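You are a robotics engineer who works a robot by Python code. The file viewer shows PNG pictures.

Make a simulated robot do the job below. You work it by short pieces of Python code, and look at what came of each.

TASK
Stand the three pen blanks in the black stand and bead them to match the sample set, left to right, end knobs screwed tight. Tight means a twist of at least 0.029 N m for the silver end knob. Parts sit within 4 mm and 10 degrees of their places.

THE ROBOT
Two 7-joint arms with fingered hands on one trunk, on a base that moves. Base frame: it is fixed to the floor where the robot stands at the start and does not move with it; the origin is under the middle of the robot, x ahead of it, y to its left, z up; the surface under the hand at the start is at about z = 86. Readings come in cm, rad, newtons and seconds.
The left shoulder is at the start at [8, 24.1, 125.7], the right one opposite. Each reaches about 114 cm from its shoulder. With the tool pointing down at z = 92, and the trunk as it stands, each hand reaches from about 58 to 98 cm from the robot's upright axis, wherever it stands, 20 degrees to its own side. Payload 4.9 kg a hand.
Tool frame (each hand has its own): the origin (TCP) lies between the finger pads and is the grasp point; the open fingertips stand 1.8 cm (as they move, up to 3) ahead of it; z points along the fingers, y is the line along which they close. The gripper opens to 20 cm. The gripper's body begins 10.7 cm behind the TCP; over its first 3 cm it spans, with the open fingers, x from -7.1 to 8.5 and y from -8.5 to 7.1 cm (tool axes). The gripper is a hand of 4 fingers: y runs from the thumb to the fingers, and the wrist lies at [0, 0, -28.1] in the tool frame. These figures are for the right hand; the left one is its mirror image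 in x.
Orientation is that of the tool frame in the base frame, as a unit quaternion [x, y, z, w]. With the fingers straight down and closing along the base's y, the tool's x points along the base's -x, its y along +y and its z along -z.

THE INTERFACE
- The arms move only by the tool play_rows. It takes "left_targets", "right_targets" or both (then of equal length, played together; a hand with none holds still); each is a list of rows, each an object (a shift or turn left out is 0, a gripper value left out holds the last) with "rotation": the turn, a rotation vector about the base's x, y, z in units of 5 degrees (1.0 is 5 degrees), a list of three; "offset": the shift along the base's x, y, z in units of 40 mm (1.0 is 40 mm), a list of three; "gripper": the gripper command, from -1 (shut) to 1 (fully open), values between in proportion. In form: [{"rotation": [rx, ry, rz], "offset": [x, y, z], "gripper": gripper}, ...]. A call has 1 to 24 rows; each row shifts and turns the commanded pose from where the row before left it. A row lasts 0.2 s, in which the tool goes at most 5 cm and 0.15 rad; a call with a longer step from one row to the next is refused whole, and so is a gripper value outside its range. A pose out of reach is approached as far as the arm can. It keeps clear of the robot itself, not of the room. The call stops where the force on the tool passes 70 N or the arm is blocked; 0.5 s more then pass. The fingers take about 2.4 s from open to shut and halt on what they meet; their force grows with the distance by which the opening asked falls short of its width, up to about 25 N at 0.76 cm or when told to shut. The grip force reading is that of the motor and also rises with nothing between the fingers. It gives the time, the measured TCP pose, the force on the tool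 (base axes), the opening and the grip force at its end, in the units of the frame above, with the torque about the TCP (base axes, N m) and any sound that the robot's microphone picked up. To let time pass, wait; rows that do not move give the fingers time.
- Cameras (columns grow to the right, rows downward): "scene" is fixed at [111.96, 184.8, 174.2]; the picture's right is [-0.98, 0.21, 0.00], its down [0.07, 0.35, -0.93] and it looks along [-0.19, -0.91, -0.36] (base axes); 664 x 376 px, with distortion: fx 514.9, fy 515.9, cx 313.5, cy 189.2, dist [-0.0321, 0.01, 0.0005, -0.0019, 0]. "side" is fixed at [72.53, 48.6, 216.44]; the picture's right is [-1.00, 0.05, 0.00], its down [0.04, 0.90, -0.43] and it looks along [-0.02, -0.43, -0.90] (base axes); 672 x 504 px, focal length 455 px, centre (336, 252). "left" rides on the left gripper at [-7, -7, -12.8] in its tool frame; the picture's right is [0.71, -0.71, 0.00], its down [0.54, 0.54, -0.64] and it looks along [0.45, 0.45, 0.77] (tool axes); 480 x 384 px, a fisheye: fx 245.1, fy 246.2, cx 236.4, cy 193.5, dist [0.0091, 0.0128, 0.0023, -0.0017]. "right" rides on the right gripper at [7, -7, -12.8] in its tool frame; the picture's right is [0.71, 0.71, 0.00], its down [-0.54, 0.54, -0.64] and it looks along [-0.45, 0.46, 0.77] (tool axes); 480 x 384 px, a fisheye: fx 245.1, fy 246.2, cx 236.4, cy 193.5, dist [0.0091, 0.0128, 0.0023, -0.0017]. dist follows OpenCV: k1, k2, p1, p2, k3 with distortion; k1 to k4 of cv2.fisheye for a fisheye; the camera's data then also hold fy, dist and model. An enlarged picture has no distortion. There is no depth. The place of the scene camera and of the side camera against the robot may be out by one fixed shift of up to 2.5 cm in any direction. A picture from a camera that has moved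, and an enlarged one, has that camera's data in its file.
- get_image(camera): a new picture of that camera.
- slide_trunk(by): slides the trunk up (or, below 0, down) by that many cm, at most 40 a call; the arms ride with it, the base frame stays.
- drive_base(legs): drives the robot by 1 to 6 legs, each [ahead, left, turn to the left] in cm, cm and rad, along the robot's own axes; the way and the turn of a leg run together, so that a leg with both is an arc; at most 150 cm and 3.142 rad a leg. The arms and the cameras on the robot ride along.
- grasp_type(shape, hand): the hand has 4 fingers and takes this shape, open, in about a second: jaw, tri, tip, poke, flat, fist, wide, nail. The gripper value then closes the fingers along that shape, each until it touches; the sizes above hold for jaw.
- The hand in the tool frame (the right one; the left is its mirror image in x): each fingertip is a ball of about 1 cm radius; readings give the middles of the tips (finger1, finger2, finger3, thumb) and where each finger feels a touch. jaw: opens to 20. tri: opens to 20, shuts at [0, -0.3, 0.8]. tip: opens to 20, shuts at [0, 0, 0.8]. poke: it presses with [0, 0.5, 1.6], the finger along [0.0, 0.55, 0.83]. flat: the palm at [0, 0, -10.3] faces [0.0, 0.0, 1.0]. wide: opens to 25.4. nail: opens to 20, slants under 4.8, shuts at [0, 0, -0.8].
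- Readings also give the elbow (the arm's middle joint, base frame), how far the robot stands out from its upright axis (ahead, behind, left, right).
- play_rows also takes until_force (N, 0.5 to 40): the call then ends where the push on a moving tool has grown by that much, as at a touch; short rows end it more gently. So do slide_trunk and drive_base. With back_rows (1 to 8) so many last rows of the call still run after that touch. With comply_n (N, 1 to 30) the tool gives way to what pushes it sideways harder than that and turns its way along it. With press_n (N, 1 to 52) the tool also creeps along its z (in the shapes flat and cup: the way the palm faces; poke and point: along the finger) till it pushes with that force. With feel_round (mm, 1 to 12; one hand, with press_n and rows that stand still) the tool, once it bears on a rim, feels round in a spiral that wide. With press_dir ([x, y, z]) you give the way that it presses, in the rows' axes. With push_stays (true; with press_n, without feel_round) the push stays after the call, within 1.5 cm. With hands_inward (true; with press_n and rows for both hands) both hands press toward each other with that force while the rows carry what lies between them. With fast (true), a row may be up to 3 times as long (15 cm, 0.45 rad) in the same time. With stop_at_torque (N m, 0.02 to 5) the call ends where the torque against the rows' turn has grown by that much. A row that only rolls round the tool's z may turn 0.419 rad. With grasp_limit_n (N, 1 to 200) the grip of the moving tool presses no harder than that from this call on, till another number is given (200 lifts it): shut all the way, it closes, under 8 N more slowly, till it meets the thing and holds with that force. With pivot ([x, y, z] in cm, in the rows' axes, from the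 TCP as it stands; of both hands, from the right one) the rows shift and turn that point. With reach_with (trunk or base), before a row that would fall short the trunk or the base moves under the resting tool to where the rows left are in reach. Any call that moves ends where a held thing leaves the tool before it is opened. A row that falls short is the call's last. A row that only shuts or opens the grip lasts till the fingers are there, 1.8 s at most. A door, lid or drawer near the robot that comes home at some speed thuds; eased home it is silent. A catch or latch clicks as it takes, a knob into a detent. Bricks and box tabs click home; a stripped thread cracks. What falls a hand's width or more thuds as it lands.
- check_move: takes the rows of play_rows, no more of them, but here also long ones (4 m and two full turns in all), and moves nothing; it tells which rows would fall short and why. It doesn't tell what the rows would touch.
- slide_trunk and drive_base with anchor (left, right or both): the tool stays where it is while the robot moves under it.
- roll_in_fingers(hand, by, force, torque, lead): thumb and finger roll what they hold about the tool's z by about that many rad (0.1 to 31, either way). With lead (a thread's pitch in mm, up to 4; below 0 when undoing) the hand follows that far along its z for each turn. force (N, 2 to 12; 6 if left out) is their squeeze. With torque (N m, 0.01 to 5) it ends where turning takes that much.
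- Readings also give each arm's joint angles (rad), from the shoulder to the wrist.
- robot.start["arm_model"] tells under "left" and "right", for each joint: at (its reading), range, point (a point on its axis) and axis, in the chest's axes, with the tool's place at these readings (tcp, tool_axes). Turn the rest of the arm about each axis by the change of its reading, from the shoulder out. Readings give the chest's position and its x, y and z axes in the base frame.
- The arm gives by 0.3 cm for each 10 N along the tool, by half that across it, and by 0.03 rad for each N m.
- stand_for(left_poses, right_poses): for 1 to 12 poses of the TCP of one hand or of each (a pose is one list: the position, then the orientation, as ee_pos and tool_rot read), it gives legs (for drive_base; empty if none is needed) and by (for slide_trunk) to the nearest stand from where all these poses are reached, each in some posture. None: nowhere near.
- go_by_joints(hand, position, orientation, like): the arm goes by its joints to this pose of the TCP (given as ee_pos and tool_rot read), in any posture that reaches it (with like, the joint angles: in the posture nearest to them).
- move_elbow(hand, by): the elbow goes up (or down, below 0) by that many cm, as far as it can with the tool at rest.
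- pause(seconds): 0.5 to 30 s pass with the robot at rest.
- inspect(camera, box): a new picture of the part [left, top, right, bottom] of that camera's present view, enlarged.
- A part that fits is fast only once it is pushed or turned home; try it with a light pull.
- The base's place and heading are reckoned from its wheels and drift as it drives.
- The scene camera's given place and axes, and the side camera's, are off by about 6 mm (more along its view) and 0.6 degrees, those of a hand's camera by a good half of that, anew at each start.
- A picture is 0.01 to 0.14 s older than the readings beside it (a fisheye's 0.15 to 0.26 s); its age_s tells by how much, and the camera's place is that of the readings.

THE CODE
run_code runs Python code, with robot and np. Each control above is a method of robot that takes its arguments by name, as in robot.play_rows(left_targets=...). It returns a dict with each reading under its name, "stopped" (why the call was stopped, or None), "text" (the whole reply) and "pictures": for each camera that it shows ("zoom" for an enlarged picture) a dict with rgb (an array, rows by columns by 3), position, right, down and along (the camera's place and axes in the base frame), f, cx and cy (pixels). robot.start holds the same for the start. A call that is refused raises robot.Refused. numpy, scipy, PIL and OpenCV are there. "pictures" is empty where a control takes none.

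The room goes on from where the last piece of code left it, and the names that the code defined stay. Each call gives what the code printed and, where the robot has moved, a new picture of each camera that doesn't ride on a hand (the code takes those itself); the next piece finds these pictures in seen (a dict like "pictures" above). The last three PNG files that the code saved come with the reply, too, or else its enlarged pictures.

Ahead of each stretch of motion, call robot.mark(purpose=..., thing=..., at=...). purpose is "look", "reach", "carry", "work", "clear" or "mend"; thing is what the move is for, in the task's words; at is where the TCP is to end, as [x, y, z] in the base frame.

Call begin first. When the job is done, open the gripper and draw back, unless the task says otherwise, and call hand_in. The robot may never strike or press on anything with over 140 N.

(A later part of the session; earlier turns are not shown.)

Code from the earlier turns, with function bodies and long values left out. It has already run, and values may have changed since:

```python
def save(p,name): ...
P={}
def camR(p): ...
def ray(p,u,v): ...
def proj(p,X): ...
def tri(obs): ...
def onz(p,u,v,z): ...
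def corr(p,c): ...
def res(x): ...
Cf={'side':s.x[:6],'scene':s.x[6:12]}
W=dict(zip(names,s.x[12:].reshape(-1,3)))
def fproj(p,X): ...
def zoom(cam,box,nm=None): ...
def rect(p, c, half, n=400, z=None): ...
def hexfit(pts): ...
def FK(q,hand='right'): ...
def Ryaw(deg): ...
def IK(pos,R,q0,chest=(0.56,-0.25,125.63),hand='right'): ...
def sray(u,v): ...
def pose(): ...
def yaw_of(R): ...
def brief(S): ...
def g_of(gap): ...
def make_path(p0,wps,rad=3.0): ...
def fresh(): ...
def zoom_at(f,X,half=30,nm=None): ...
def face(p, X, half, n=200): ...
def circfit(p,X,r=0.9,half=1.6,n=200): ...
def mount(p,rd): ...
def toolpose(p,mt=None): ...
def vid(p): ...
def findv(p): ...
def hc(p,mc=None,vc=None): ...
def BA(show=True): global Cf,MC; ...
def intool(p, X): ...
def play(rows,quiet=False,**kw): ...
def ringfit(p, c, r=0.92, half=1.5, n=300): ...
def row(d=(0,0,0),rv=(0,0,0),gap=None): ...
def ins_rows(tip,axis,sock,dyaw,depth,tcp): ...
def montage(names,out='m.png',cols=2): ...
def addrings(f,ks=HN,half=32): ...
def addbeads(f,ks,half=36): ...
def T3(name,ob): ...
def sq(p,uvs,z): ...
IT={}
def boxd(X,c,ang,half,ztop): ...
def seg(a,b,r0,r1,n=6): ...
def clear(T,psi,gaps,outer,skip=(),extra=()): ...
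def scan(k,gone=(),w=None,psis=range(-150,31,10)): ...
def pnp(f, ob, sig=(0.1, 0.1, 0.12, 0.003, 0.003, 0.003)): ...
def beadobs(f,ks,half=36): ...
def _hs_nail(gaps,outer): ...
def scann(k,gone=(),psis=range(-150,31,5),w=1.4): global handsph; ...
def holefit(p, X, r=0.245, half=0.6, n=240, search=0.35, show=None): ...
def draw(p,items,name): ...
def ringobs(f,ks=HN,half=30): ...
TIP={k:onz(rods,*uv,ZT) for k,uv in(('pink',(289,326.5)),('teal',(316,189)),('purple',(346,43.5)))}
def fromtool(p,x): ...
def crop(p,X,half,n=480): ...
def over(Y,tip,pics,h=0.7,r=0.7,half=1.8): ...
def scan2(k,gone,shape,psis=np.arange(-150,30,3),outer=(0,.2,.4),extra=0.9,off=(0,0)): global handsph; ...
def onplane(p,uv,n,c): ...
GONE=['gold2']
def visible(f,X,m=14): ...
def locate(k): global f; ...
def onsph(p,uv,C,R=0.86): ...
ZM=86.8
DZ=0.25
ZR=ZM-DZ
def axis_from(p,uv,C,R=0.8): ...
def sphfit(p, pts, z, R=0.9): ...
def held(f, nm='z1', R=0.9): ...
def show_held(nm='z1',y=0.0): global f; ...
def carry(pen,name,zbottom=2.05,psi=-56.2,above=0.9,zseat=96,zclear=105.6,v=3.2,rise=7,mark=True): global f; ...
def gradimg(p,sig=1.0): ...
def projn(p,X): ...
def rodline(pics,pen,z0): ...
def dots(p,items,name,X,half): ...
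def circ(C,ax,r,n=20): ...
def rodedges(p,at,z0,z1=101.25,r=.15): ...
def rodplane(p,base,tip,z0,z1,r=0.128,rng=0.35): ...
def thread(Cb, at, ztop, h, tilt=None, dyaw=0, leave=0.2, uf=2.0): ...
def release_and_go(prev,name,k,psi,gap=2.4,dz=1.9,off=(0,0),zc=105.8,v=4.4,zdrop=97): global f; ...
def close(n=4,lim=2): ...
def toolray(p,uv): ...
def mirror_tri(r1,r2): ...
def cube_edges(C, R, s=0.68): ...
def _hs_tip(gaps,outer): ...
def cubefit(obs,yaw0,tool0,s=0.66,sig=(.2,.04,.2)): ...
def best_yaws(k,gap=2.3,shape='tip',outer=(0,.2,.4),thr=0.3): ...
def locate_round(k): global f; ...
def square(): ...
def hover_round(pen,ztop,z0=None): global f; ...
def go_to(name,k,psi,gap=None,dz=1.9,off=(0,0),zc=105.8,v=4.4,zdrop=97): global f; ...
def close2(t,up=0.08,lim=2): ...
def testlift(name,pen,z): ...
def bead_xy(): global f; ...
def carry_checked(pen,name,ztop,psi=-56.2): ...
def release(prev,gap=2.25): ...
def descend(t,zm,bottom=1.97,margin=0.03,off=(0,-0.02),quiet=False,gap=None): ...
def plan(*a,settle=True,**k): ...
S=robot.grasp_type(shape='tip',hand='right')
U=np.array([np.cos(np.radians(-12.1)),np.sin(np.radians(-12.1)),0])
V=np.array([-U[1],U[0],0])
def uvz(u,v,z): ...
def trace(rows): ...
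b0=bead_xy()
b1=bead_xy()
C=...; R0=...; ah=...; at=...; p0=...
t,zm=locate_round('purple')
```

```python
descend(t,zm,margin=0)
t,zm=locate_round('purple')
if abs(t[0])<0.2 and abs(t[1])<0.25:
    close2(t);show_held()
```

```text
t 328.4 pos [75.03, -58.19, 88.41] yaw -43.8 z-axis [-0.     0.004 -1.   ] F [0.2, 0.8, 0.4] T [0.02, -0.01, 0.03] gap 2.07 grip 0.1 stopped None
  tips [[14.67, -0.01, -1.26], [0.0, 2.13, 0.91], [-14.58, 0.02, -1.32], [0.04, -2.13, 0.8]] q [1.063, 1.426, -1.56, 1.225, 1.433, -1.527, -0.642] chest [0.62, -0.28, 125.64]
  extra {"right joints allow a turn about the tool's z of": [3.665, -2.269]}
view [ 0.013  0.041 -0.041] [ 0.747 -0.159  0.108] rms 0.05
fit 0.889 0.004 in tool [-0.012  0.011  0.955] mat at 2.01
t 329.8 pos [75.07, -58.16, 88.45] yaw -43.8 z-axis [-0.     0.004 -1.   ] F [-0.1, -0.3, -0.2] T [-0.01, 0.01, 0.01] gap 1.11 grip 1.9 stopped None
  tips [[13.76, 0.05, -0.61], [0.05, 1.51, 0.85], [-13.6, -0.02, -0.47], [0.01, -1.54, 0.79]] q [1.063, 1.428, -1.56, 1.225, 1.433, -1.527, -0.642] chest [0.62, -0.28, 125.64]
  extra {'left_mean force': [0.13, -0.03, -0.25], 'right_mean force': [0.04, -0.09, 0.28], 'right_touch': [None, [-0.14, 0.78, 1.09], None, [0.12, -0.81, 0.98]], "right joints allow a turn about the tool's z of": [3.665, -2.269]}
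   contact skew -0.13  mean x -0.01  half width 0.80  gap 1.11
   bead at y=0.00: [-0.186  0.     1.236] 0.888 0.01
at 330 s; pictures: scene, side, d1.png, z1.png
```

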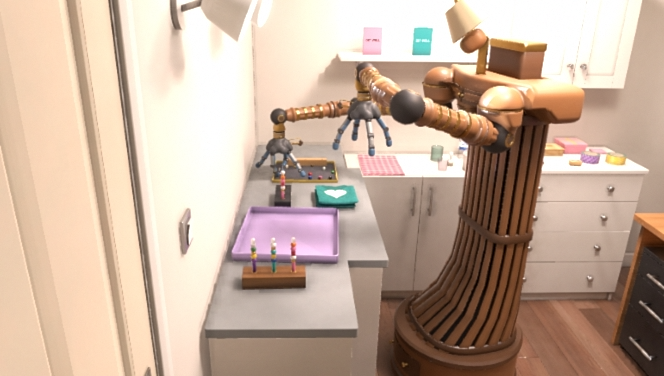

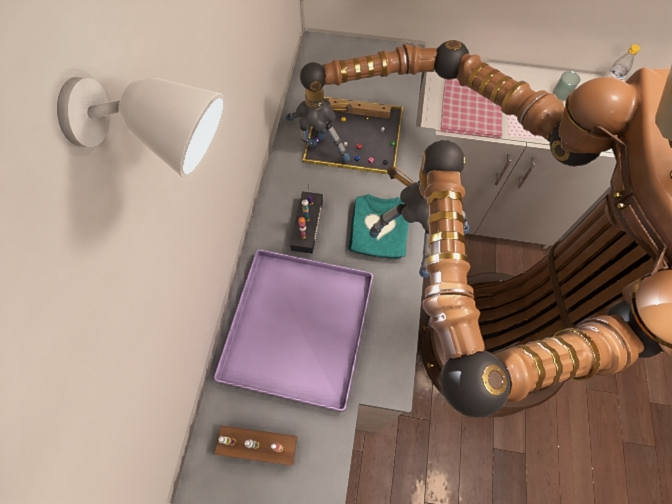

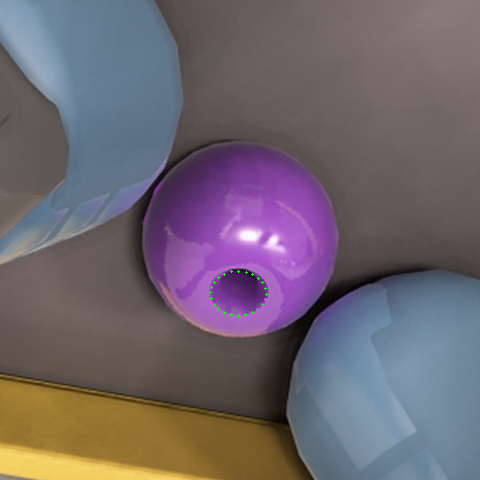

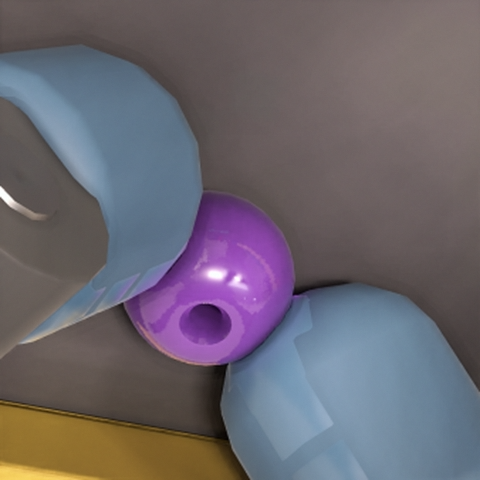

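```python
b00=bead_xy()
testlift('purple round bead','purple',95.8);b0=bead_xy();print(b0-b00)
```

```text
t 330.7 pos [75.09, -58.2, 89.04] yaw -43.8 z-axis [-0.     0.004 -1.   ] F [0.5, 0.3, -0.3] T [-0.01, -0.01, 0.02] gap 1.11 grip 2.0 stopped None
  tips [[13.75, -0.03, -0.59], [0.05, 1.51, 0.85], [-13.79, 0.03, -0.54], [0.01, -1.54, 0.79]] q [1.063, 1.431, -1.555, 1.227, 1.436, -1.532, -0.642] chest [0.62, -0.29, 125.64]
  extra {'right_touch': [None, [-0.1, 0.78, 1.17], None, [0.08, -0.78, 1.01]], "right joints allow a turn about the tool's z of": [3.665, -2.269]}
   contact skew -0.09  mean x -0.01  half width 0.78  gap 1.11
   bead at y=-0.03: [-0.133 -0.03   1.137] 0.887 0.008
[ 0.     0.    -0.001]
at 331 s; pictures: scene, side, z1.png
```

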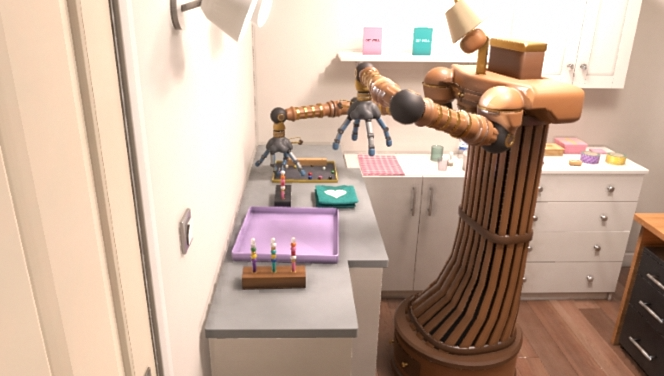

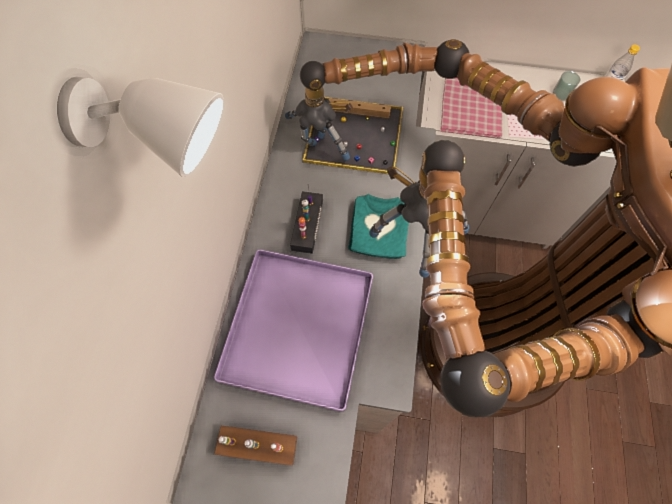

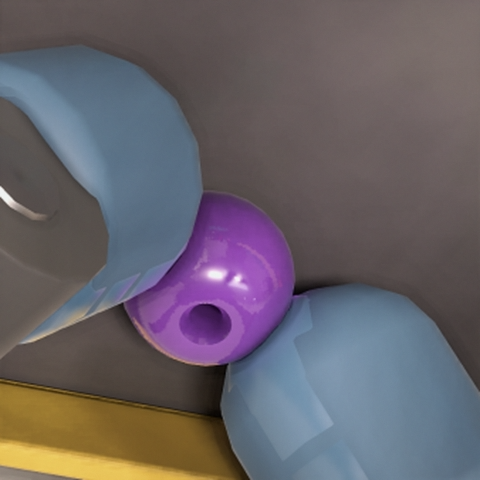

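```python
GONE.append('purple')
r_=carry_checked('purple','purple round bead',94.05)
if r_:C,ah,at=r_
```

```text
drift [0.049 0.    0.02 ]
   contact skew -0.07  mean x 0.06  half width 0.76  gap 1.11
t 334.9 pos [77.69, -30.52, 104.33] yaw -56.5 z-axis [-0.004  0.005 -1.   ] F [-1.2, -0.1, -0.1] T [-0.04, 0.01, 0.0] gap 1.13 grip 2.3 stopped None
  tips [[13.59, -0.06, -0.69], [0.07, 1.57, 0.92], [-13.79, 0.03, -0.54], [0.01, -1.54, 0.79]] q [0.782, 1.599, -1.431, 1.452, 1.581, -1.709, 0.086] chest [0.67, -0.19, 125.1]
  extra {'right_touch': [None, [-0.12, 0.87, 1.08], None, [0.13, -0.8, 0.99]], "right joints allow a turn about the tool's z of": [2.967, -2.967]}
   contact skew -0.12  mean x 0.01  half width 0.83  gap 1.13
view [ 0.107  0.103 -0.1  ] [ 0.805 -1.454  3.338] rms 0.31
centre [ 77.804 -30.531 103.385] fit [0.877 0.009 0.875 0.013] [0.005 0.005] tool [-0.015 -0.109  0.961]
axis hand [0.023 0.013 1.   ] side [0.033 0.023 0.999] 2.0 2.0
rod tip [ 77.872 -30.498 101.5  ] [ 77.872 -30.498 101.5  ] at stack [ 77.757 -30.566  94.05 ] socket [ 77.705 -30.597  90.68 ] [ 77.692 -30.588  90.671]
at 335 s; pictures: scene, side, z1.png, m.png
```

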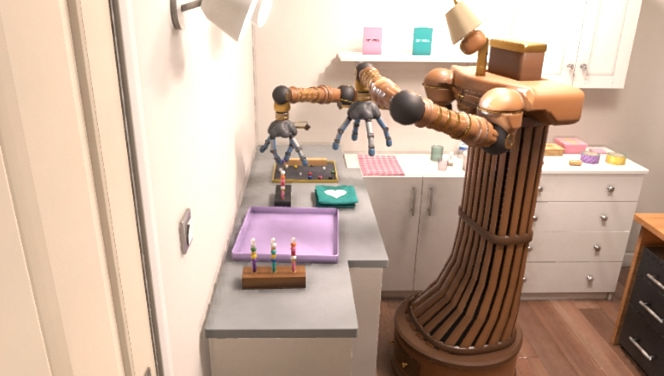

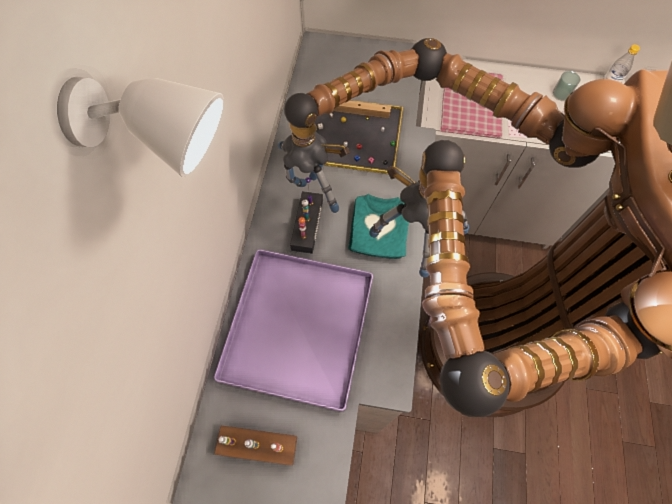

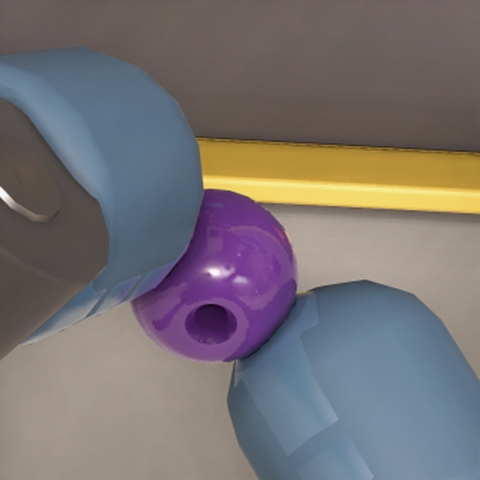

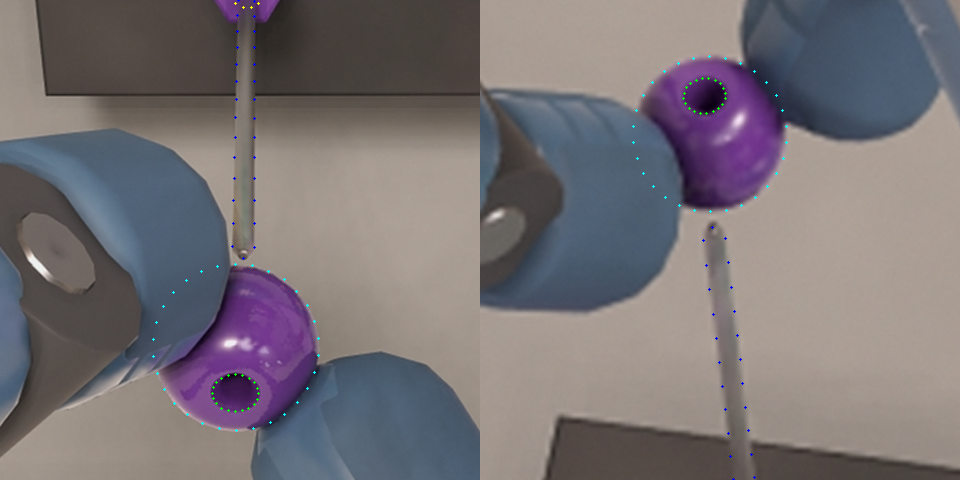

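```python
thread(C-0.8*ah,at,94.05,1.6,leave=0.15);square()
f=fresh()
c=zoom('right',[195,130,275,210],'s3')
best_yaws('yellow',2.25,thr=0.2)
```

```text
22 rows; shift [0.086 0.044 0.   ] turn [0. 0. 0.] down 8.39
t 339.5 pos [77.7, -30.48, 95.95] yaw -56.5 z-axis [-0.002  0.005 -1.   ] F [0.3, 0.3, 0.2] T [0.01, 0.01, 0.02] gap 1.13 grip 2.3 stopped None
  tips [[13.59, -0.06, -0.69], [0.07, 1.57, 0.92], [-13.79, 0.03, -0.54], [0.01, -1.54, 0.79]] q [0.791, 1.506, -1.503, 1.47, 1.501, -1.627, 0.087] chest [0.64, -0.13, 124.73]
  extra {'right_touch': [None, [-0.12, 0.8, 1.18], None, [0.05, -0.76, 1.04]], "right joints allow a turn about the tool's z of": [2.967, -2.967]}
went down 8.38
   contact skew -0.08  mean x -0.03  half width 0.78  gap 1.13
yellow [(-141, 0.26), (-138, 0.54), (-135, 0.67), (-132, 0.58), (-129, 0.51), (-126, 0.45), (-123, 0.4), (-120, 0.38), (-117, 0.37), (-114, 0.37), (-111, 0.4), (-108, 0.44), (-105, 0.49), (-102, 0.56), (-99, 0.65), (-96, 0.75), (-93, 0.86), (-90, 0.73), (-87, 0.72), (-84, 0.85), (-81, 1.12), (-78, 0.66)]
  best (1.12, np.int64(-81), [(1.38, 'knobA'), (1.12, 'knobC')])
at 340 s; pictures: scene, side, s3.png
```

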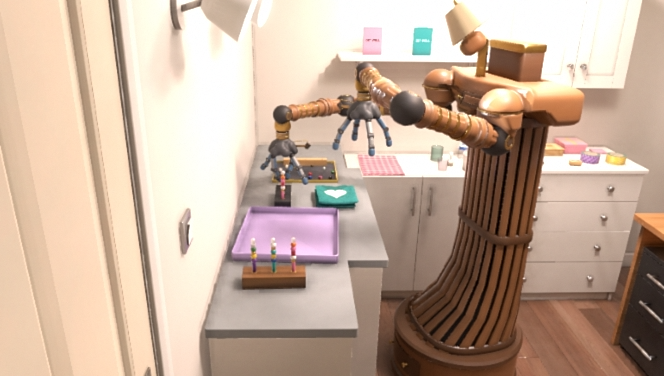

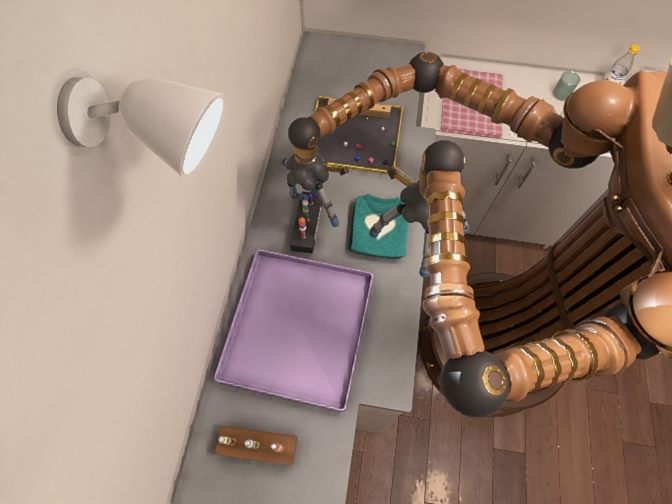

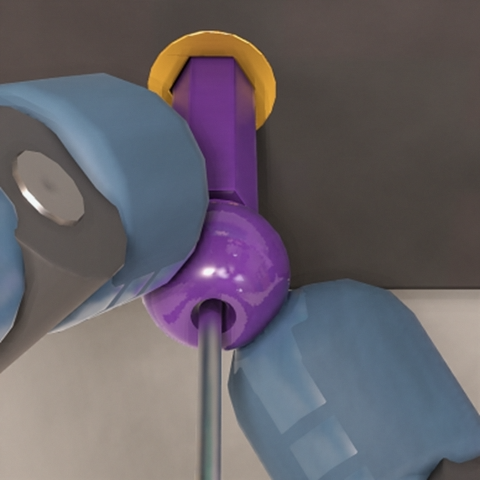

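```python
release('purple round bead',gap=2.2)
go_to('yellow round bead','yellow',-82)
t,zm=locate_round('yellow')
```

```text
t 344.6 pos [65.11, -67.48, 90.43] yaw -82.0 z-axis [-0.001 -0.002 -1.   ] F [0.6, 0.5, 0.4] T [-0.02, 0.03, -0.01] gap 2.22 grip 0.2 stopped None
  tips [[14.59, 0.02, -1.27], [-0.08, 2.08, 0.78], [-14.69, -0.04, -1.29], [0.01, -1.88, 0.81]] q [1.312, 1.417, -1.529, 1.379, 1.408, -1.583, -0.079] chest [0.57, -0.26, 125.74]
  extra {"right joints allow a turn about the tool's z of": [3.142, -2.793]}
numpy/_core/fromnumeric.py:3860: RuntimeWarning: Mean of empty slice.
  return _methods._mean(a, axis=axis, dtype=dtype,
numpy/_core/_methods.py:144: RuntimeWarning: invalid value encountered in scalar divide
  ret = ret.dtype.type(ret / rcount)
view [0. 0. 0.] [0. 0. 0.] rms nan
fit 0.897 0.004 in tool [ 0.076 -0.042  2.871] mat at 3.92
at 345 s; pictures: scene, side, d1.png
```

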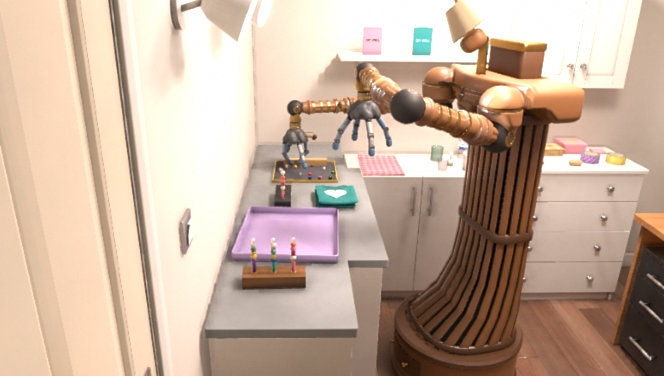

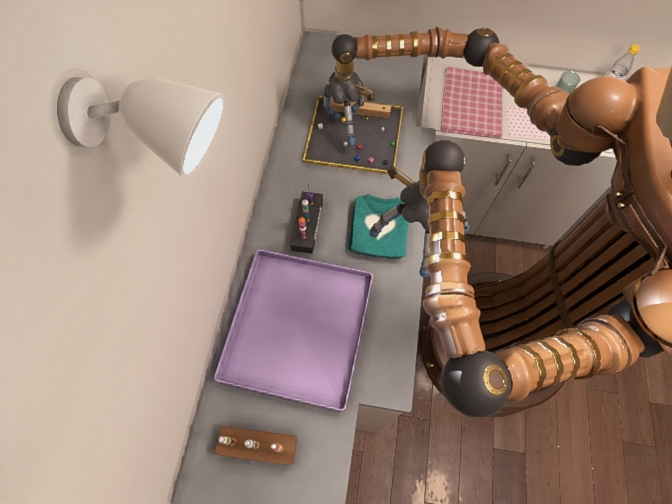

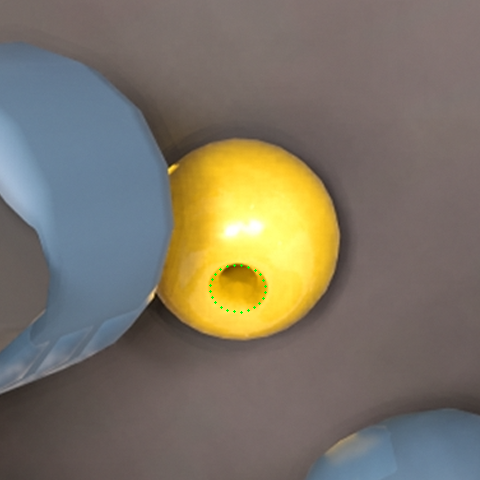

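```python
import warnings;warnings.filterwarnings('ignore')
descend(t,zm,margin=0)
t,zm=locate_round('yellow')
if abs(t[0])<0.2 and abs(t[1])<0.25:
    close2(t);show_held()
```

```text
t 346.8 pos [65.21, -67.47, 88.43] yaw -82.0 z-axis [-0.001 -0.002 -1.   ] F [0.1, 0.2, 1.4] T [-0.02, -0.01, -0.02] gap 2.31 grip 0.1 stopped stopped in row 7 (right hand): the force on the tool changed by as much as was asked; the commanded pose now lies on the row's line, as far along as the tool got
  tips [[14.59, 0.02, -1.27], [-0.08, 2.08, 0.78], [-14.69, -0.04, -1.29], [-0.06, -2.16, 0.81]] q [1.312, 1.405, -1.555, 1.375, 1.401, -1.553, -0.08] chest [0.57, -0.25, 125.62]
  extra {'right_touch': [None, None, None, [-0.05, -2.16, 1.87]], "right joints allow a turn about the tool's z of": [3.142, -2.793], 'stopped in row 7 (right hand)': "the force on the tool changed by as much as was asked; the commanded pose now lies on the row's line, as far along as the tool got"}
view [0. 0. 0.] [0. 0. 0.] rms nan
fit 0.897 0.004 in tool [-0.006  0.028  0.9  ] mat at 1.95
t 347.9 pos [65.17, -67.43, 88.47] yaw -82.0 z-axis [-0.001 -0.002 -1.   ] F [-0.8, -0.1, 0.2] T [-0.01, 0.01, 0.03] gap 1.44 grip 2.5 stopped None
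  tips [[14.09, 0.03, -0.89], [-0.04, 1.56, 0.82], [-14.22, -0.04, -1.05], [0.0, -1.63, 0.8]] q [1.314, 1.405, -1.553, 1.379, 1.401, -1.555, -0.079] chest [0.58, -0.26, 125.62]
  extra {'left_mean force': [0.07, 0.35, 0.33], 'right_mean force': [-0.09, 0.13, 0.61], 'right_touch': [None, [0.02, 0.77, 1.01], None, [-0.01, -0.8, 0.99]], "right joints allow a turn about the tool's z of": [3.142, -2.793]}
   contact skew 0.01  mean x 0.01  half width 0.79  gap 1.44
   bead at y=0.00: [-0.066  0.     1.049] 0.889 0.007
at 348 s; pictures: scene, side, d1.png, z1.png
```

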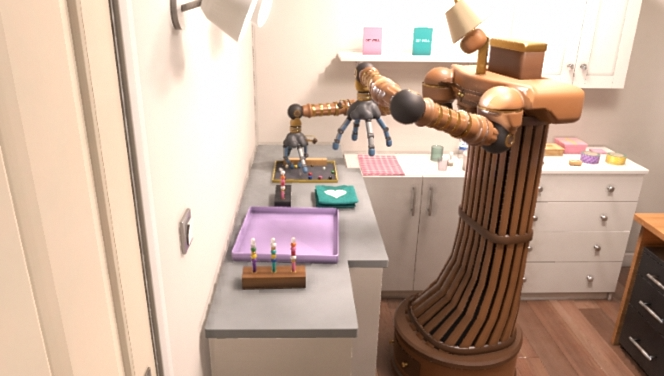

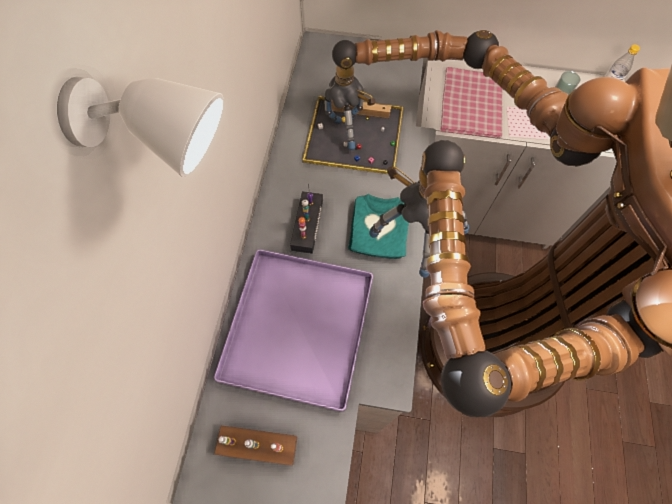

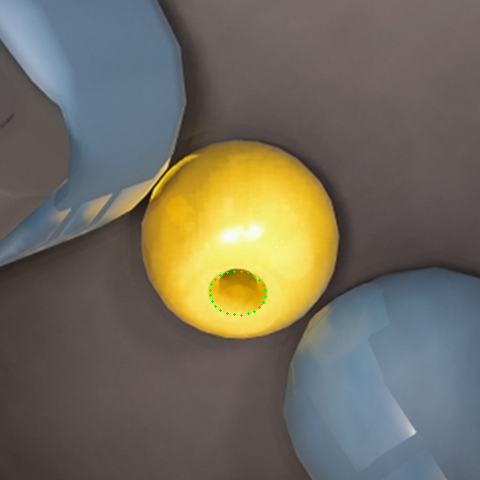

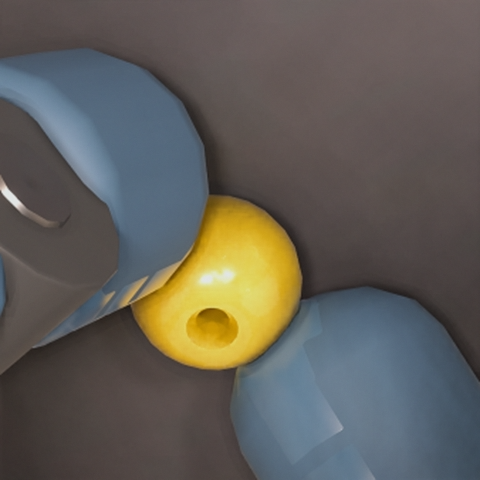

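```python
b00=bead_xy()
testlift('yellow round bead','purple',97.4);b0=bead_xy();print(b0-b00)
tp=S['right_touch']
if np.linalg.norm(b0-b00)<0.08 and abs(tp[1][0]+tp[3][0])/2<0.1:
    GONE.append('yellow')
    r_=carry_checked('purple','yellow round bead',95.65)
    if r_:C,ah,at=r_
```

```text
t 348.7 pos [64.9, -67.37, 89.09] yaw -82.0 z-axis [-0.001 -0.004 -1.   ] F [-0.4, 0.1, 0.7] T [0.01, -0.02, -0.02] gap 1.45 grip 1.9 stopped None
  tips [[13.69, -0.09, -0.59], [-0.04, 1.56, 0.82], [-13.88, -0.01, -0.73], [0.0, -1.63, 0.8]] q [1.316, 1.41, -1.548, 1.382, 1.405, -1.562, -0.077] chest [0.57, -0.25, 125.62]
  extra {'right_touch': [None, [-0.02, 0.78, 1.01], None, [0.0, -0.77, 1.06]], "right joints allow a turn about the tool's z of": [3.142, -2.793]}
   contact skew -0.01  mean x -0.01  half width 0.78  gap 1.45
   bead at y=-0.03: [-0.055 -0.03   0.917] 0.895 0.007
[-0.023  0.    -0.068]
drift [-0.006  0.     0.007]
   contact skew -0.03  mean x 0.01  half width 0.71  gap 1.45
t 353.6 pos [77.91, -30.27, 104.25] yaw -56.3 z-axis [ 0.003  0.01  -1.   ] F [0.5, 0.9, 0.3] T [-0.01, -0.01, 0.01] gap 1.45 grip 2.0 stopped None
  tips [[13.69, -0.09, -0.59], [-0.04, 1.56, 0.82], [-13.88, -0.01, -0.73], [0.0, -1.63, 0.8]] q [0.782, 1.587, -1.433, 1.456, 1.571, -1.698, 0.086] chest [0.69, -0.15, 125.76]
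  extra {'right_touch': [None, [0.07, 0.81, 1.01], None, [0.02, -0.74, 1.05]], "right joints allow a turn about the tool's z of": [2.793, -2.967]}
   contact skew 0.03  mean x 0.05  half width 0.78  gap 1.45
view [ 0.106  0.034 -0.149] [ 0.112 -1.33   0.336] rms 0.31
centre [ 78.01  -30.366 103.335] fit [0.898 0.007 0.884 0.01 ] [0.006 0.006] tool [-0.032 -0.062  0.846]
axis hand [-0.014 -0.007  1.   ] side [0.004 0.006 1.   ] 2.0 2.0
rod tip [ 77.743 -30.442 101.5  ] [ 77.743 -30.442 101.5  ] at stack [ 77.706 -30.516  95.65 ] socket [ 77.675 -30.58   90.68 ] [ 77.692 -30.588  90.671]
at 354 s; pictures: scene, side, z1.png, m.png
```

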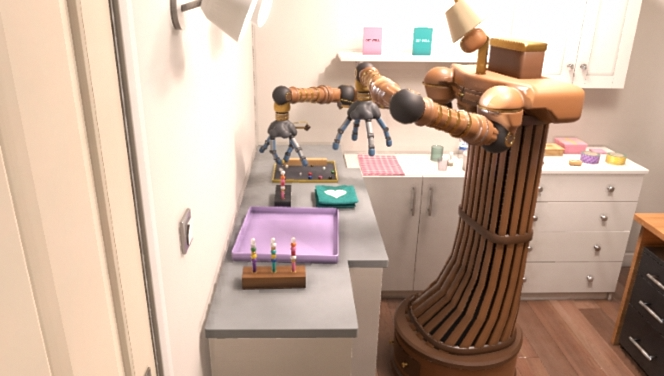

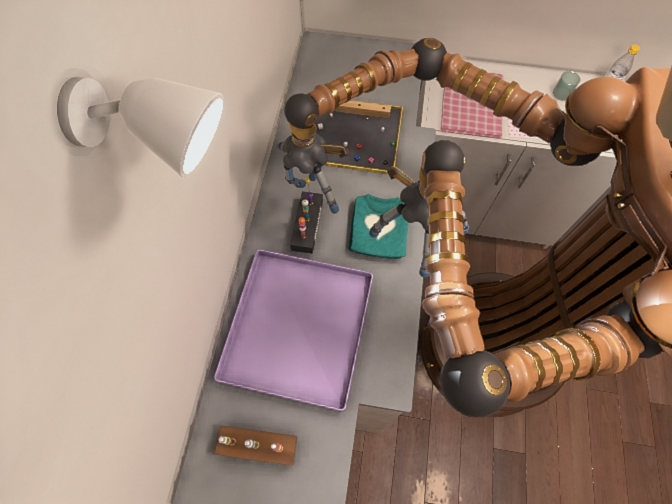

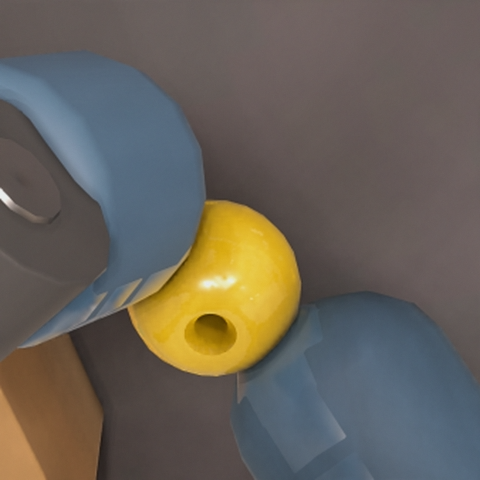

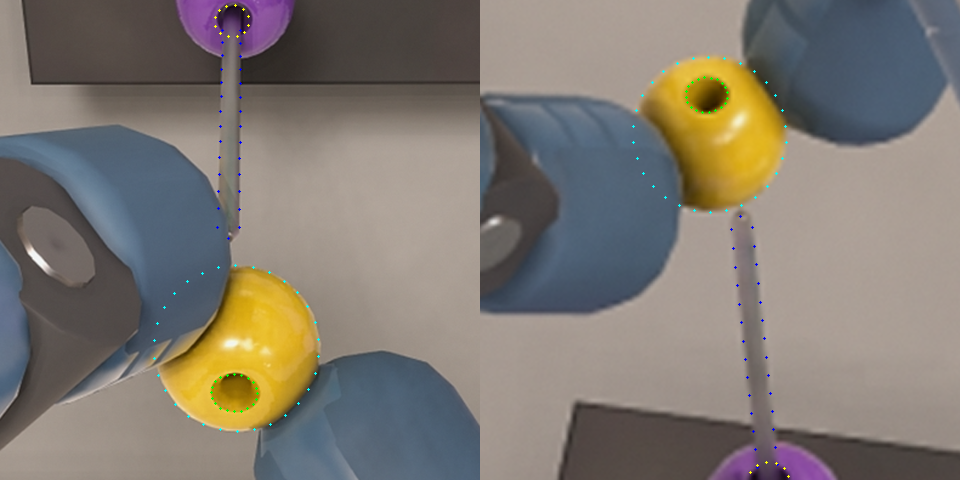

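```python
thread(C-0.8*ah,at,95.65,1.6,leave=0.15);square()
f=fresh()
c=zoom('right',[195,130,275,210],'s3')
scann('gold1',tuple(GONE),psis=range(-130,-60,3))
X=IT['gold1']['c'];print(X@U,X@V);print({k:(round(float(v['c']@U),2),round(float(v['c']@V),2)) for k,v in IT.items() if k not in GONE})
```

```text
19 rows; shift [-0.278 -0.081  0.   ] turn [0. 0. 0.] down 6.73
t 357.9 pos [77.77, -30.56, 97.59] yaw -56.3 z-axis [ 0.003  0.01  -1.   ] F [-0.5, 0.0, -0.2] T [-0.07, 0.06, -0.02] gap 1.45 grip 1.8 stopped None
  tips [[13.69, -0.09, -0.59], [-0.04, 1.56, 0.82], [-13.88, -0.01, -0.73], [0.0, -1.63, 0.8]] q [0.796, 1.503, -1.491, 1.477, 1.496, -1.634, 0.086] chest [0.67, -0.16, 126.02]
  extra {'right_touch': [None, [-0.09, 0.83, 1.01], None, [-0.01, -0.68, 1.03]], "right joints allow a turn about the tool's z of": [2.967, -2.967]}
went down 6.66
   contact skew -0.04  mean x -0.05  half width 0.76  gap 1.45
-- gold1
69.26842827518077 -55.26576781147264
{'red': (70.31, -41.23), 'green': (58.67, -44.72), 'black': (60.26, -36.12), 'gold1': (69.27, -55.27), 'wcube': (85.57, -48.04), 'bcube': (70.29, -36.17), 'pcube': (65.3, -36.22), 'knobA': (82.6, -53.71), 'knobB': (62.97, -50.68), 'knobC': (75.23, -41.82)}
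at 358 s; pictures: scene, side, s3.png
```

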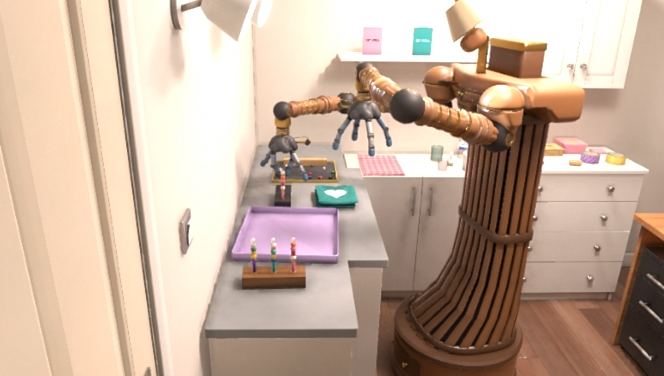

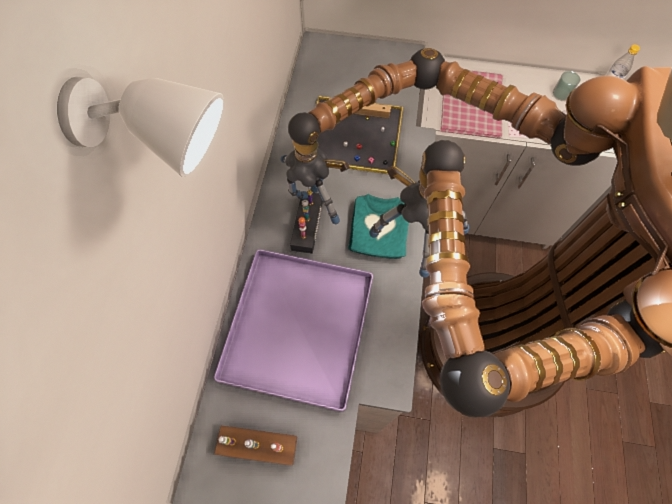

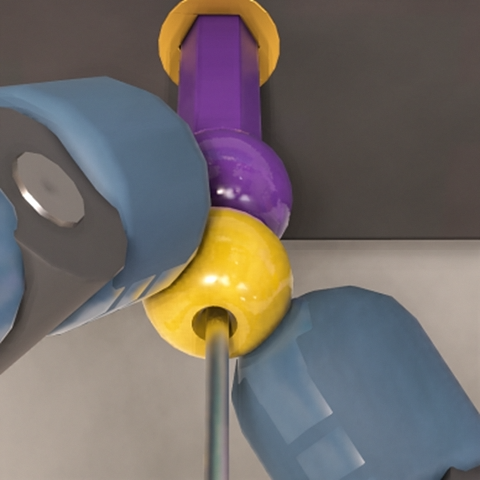

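```python
release('yellow round bead',gap=2.2)
p0,R0=pose()
play(plan([(p0[0],p0[1],105.6)],R0,v=3.0,v0=0.8,v1=1.0,settle=False),quiet=True)
k='gold1';T=np.r_[IT[k]['c'][:2],ZR+0.12]-1.05*U+0.05*V
robot.mark(purpose='reach',thing='gold spacer',at=T.tolist())
S=robot.grasp_type(shape='nail',hand='right')
p0,R0=pose();u=np.r_[p0[:2]-T[:2],0];L=np.linalg.norm(u);u/=L
rows=plan([np.r_[(T+u*9)[:2],104.5],(T[0],T[1],97.5),T+[0,0,4.0]],Ryaw(-101.3),v=3.7,rad=2.6,turn=(0.05,0.8),v0=1.2,v1=0.5)
rows[0]['gripper']=g_of(4.0)
print(len(rows),[round(p[2],1) for p,y in trace(rows)])
play(rows)
t,zm=locate('gold1')
```

```text
18 [np.float64(105.5), np.float64(105.4), np.float64(105.3), np.float64(105.2), np.float64(105.1), np.float64(105.0), np.float64(104.9), np.float64(104.8), np.float64(104.7), np.float64(104.6), np.float64(103.7), np.float64(101.7), np.float64(99.6), np.float64(97.0), np.float64(93.8), np.float64(91.7), np.float64(90.7), np.float64(90.7)]
t 365.8 pos [55.04, -68.27, 90.74] yaw -101.1 z-axis [-0.007 -0.004 -1.   ] F [0.4, -0.2, 0.0] T [0.02, 0.0, 0.02] gap 4.03 grip 0.1 stopped None
  tips [[14.45, -0.03, -1.35], [-0.07, 2.99, -0.75], [-14.34, 0.02, -1.13], [0.06, -3.06, -0.72]] q [1.543, 1.438, -1.587, 1.651, 1.431, -1.571, 0.302] chest [0.48, -0.32, 125.9]
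  extra {"right joints allow a turn about the tool's z of": [2.793, -3.316]}
view [-0.037 -0.083 -0.071] [-1.345  0.97  -0.543] rms 0.09
moved [ 0.024 -0.089  0.   ] 1.7675125120854396
in tool [0.113 1.185 3.231] mat at tool z 4.22
at 366 s; pictures: scene, side, d1.png
```

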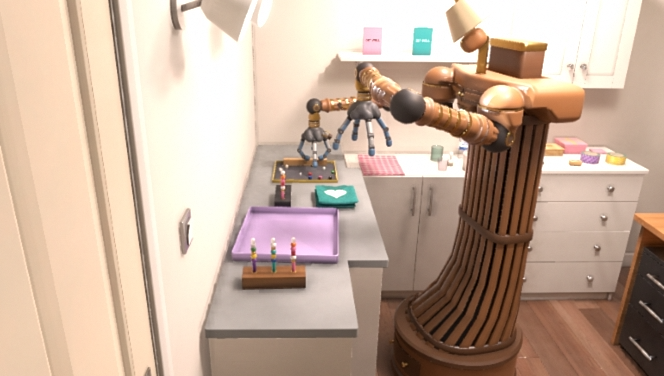

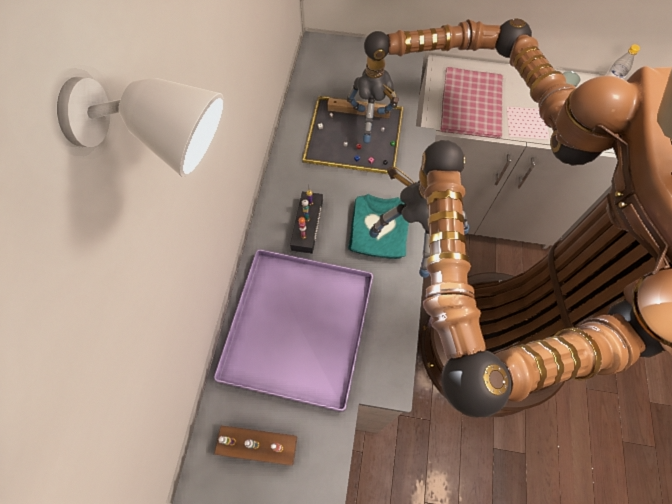

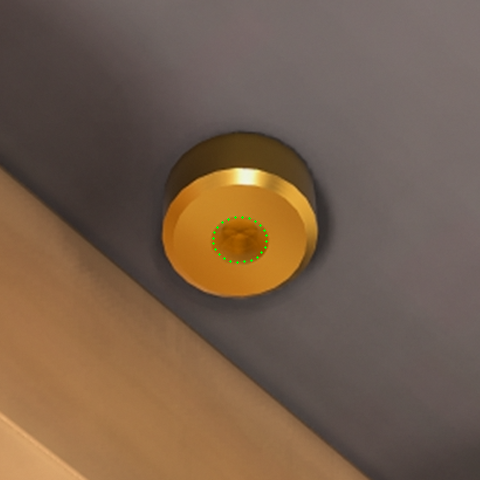

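```python
d1=P['d1']
A,B=onz(d1,0,166,ZM),onz(d1,370,479,ZM);print('rack foot',A@U,A@V,B@U,B@V,intool(f,A),intool(f,B))
p=hc(zoom('right',[150,70,330,250]));X=fromtool(f,t);print(X@U,X@V)
dots(p,[([uvz(u,-56.67,ZM) for u in np.arange(62,76,.4)],(255,0,0)),([uvz(u,-56.67,90.25) for u in np.arange(62,76,.4)],(0,0,255))],'o0',X,7)
save(P['o0'],'o0.png')
b=zoom('side',[340,90,400,160],'s2')
print('red in tool',intool(f,W['red']))
ps=corr(b,Cf['side']);uv,rr,e=circfit(ps,W['red']);print(onz(ps,*uv,87.6),W['red'],rr,e)
```

```text
rack foot 67.54643549674847 -56.75027216226485 72.79345845461249 -56.706237682858735 [-1.251 -0.601  3.99 ] [-1.31   4.645  3.953]
69.31058998259947 -55.347661481114585
red in tool [14.208  2.466  3.097]
[ 60.137 -55.047  87.6  ] [ 60.109 -55.053  87.598] 0.8796367587869502 0.006887797291935143
at 366 s; pictures: o0.png, s2.png
```

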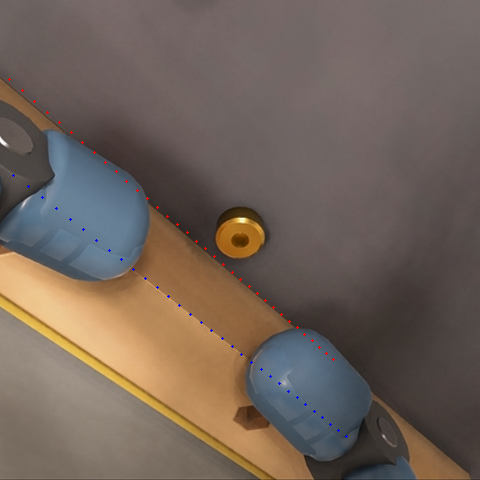

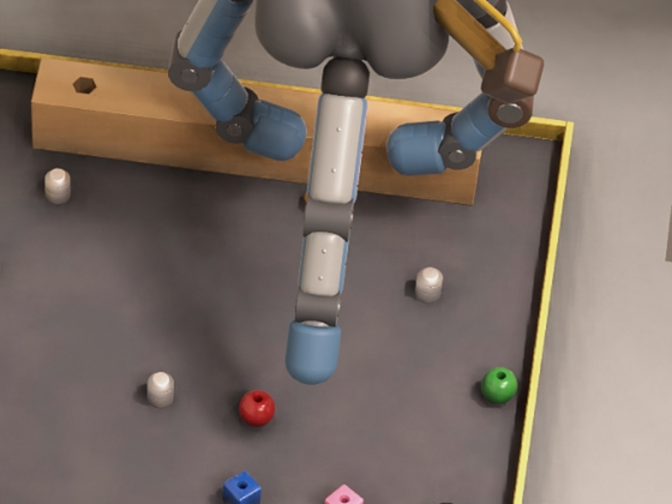

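```python
IT['gold1']['c'][:2]=X[:2]
descend(t,zm,bottom=0.12,margin=0.02,off=(0.0,1.1))
t,zm=locate('gold1')
b=zoom('side',[340,100,400,160],'s2')
print('red in tool',intool(f,W['red']))
```

```text
t 368.3 pos [55.24, -68.24, 86.64] yaw -101.1 z-axis [-0.007 -0.004 -1.   ] F [-0.4, -0.7, 0.6] T [0.01, -0.01, 0.0] gap 4.04 grip 0.1 stopped None
  tips [[14.58, -0.06, -1.46], [-0.07, 2.99, -0.75], [-14.34, 0.02, -1.13], [-0.04, -2.9, -0.77]] q [1.538, 1.386, -1.62, 1.63, 1.377, -1.536, 0.293] chest [0.48, -0.33, 125.9]
  extra {'right_touch': [None, [-0.01, 3.0, 0.13], None, None], "right joints allow a turn about the tool's z of": [2.793, -3.316]}
skip red 0.8908418995241332 0.0433395529537308
view [0. 0. 0.] [0. 0. 0.] rms nan
moved [0.077 0.129 0.   ] 1.790089475443472
in tool [-0.046  1.027 -0.79 ] mat at tool z 0.2
red in tool [13.909  2.232 -0.904]
at 368 s; pictures: scene, side, d1.png, s2.png
```

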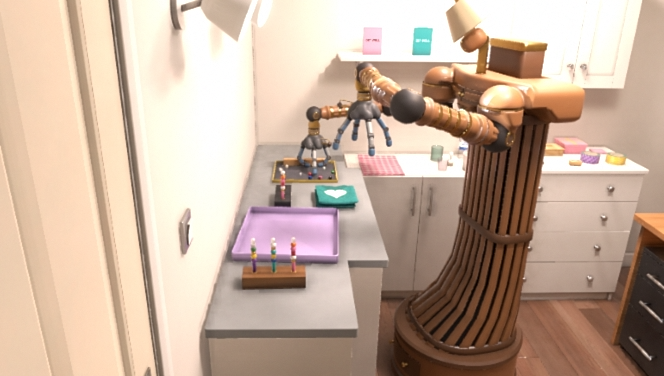

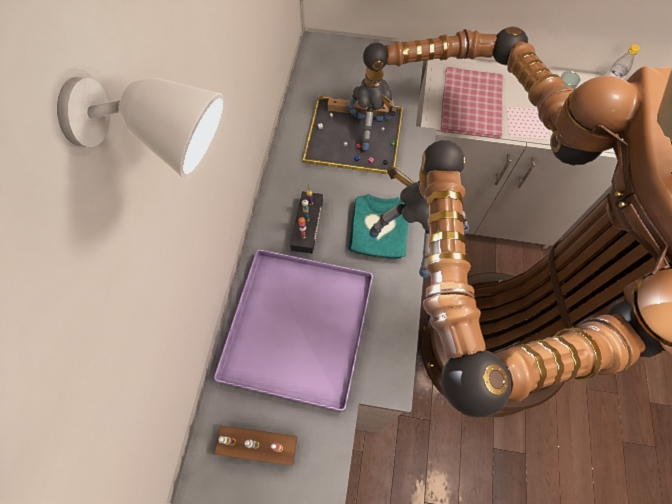

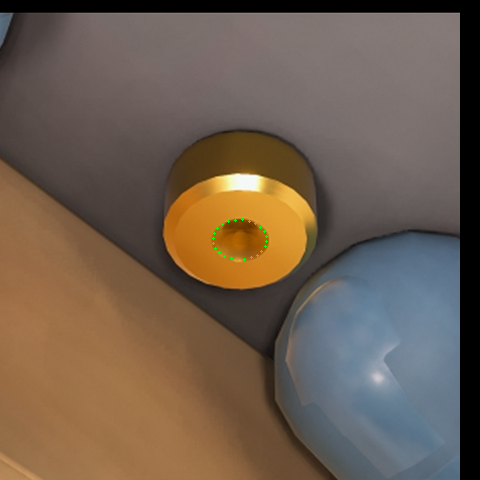

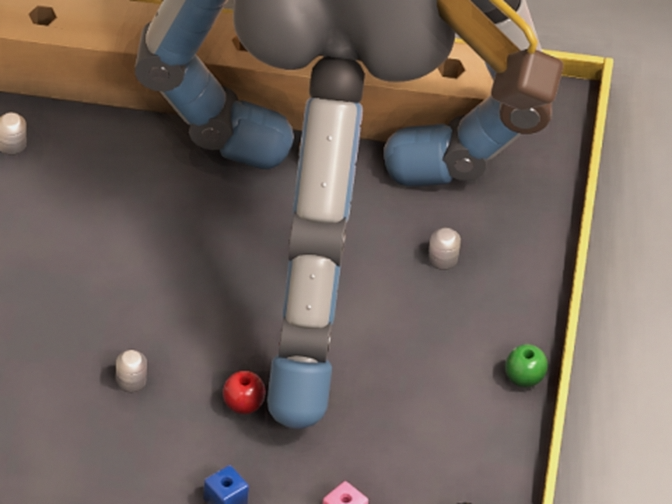

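```python
p0,R0=pose();d=R0.apply([-0.04,0,0]);d[2]=0
play([row(d,gap=3.0),row([0,0,0.001],gap=2.4),row([0,0,0.001],gap=1.8),row([0,0,0.001])],grasp_limit_n=5)
f=fresh();X0=fromtool(f,[0,0.4,-0.87]);p=zoom_at(f,X0,30);X,scv=holefit(hc(p),X0,search=0.4);print(intool(f,X),scv)
draw(crop(hc(p),X,2.2),[(X,.245,(0,255,0))],'d1')
```

```text
t 371.2 pos [55.25, -68.29, 86.62] yaw -101.1 z-axis [-0.007 -0.001 -1.   ] F [-0.6, 0.1, 1.1] T [0.1, -0.01, -0.02] gap 1.81 grip 0.1 stopped None
  tips [[14.08, 0.07, -0.7], [0.03, 1.76, -0.75], [-14.62, -0.05, -1.23], [0.0, -1.95, -0.81]] q [1.538, 1.384, -1.62, 1.627, 1.377, -1.536, 0.291] chest [0.48, -0.33, 125.9]
  extra {'left_mean force': [-0.03, 0.09, 0.15], 'right_mean force': [-0.12, 0.01, 0.32], 'right_touch': [[13.95, 0.01, 0.08], None, None, [0.02, -1.84, 0.21]], "right joints allow a turn about the tool's z of": [2.793, -3.316]}
[ 0.075 -0.005 -0.868] 1.6126883777754146
at 371 s; pictures: scene, side, d1.png
```

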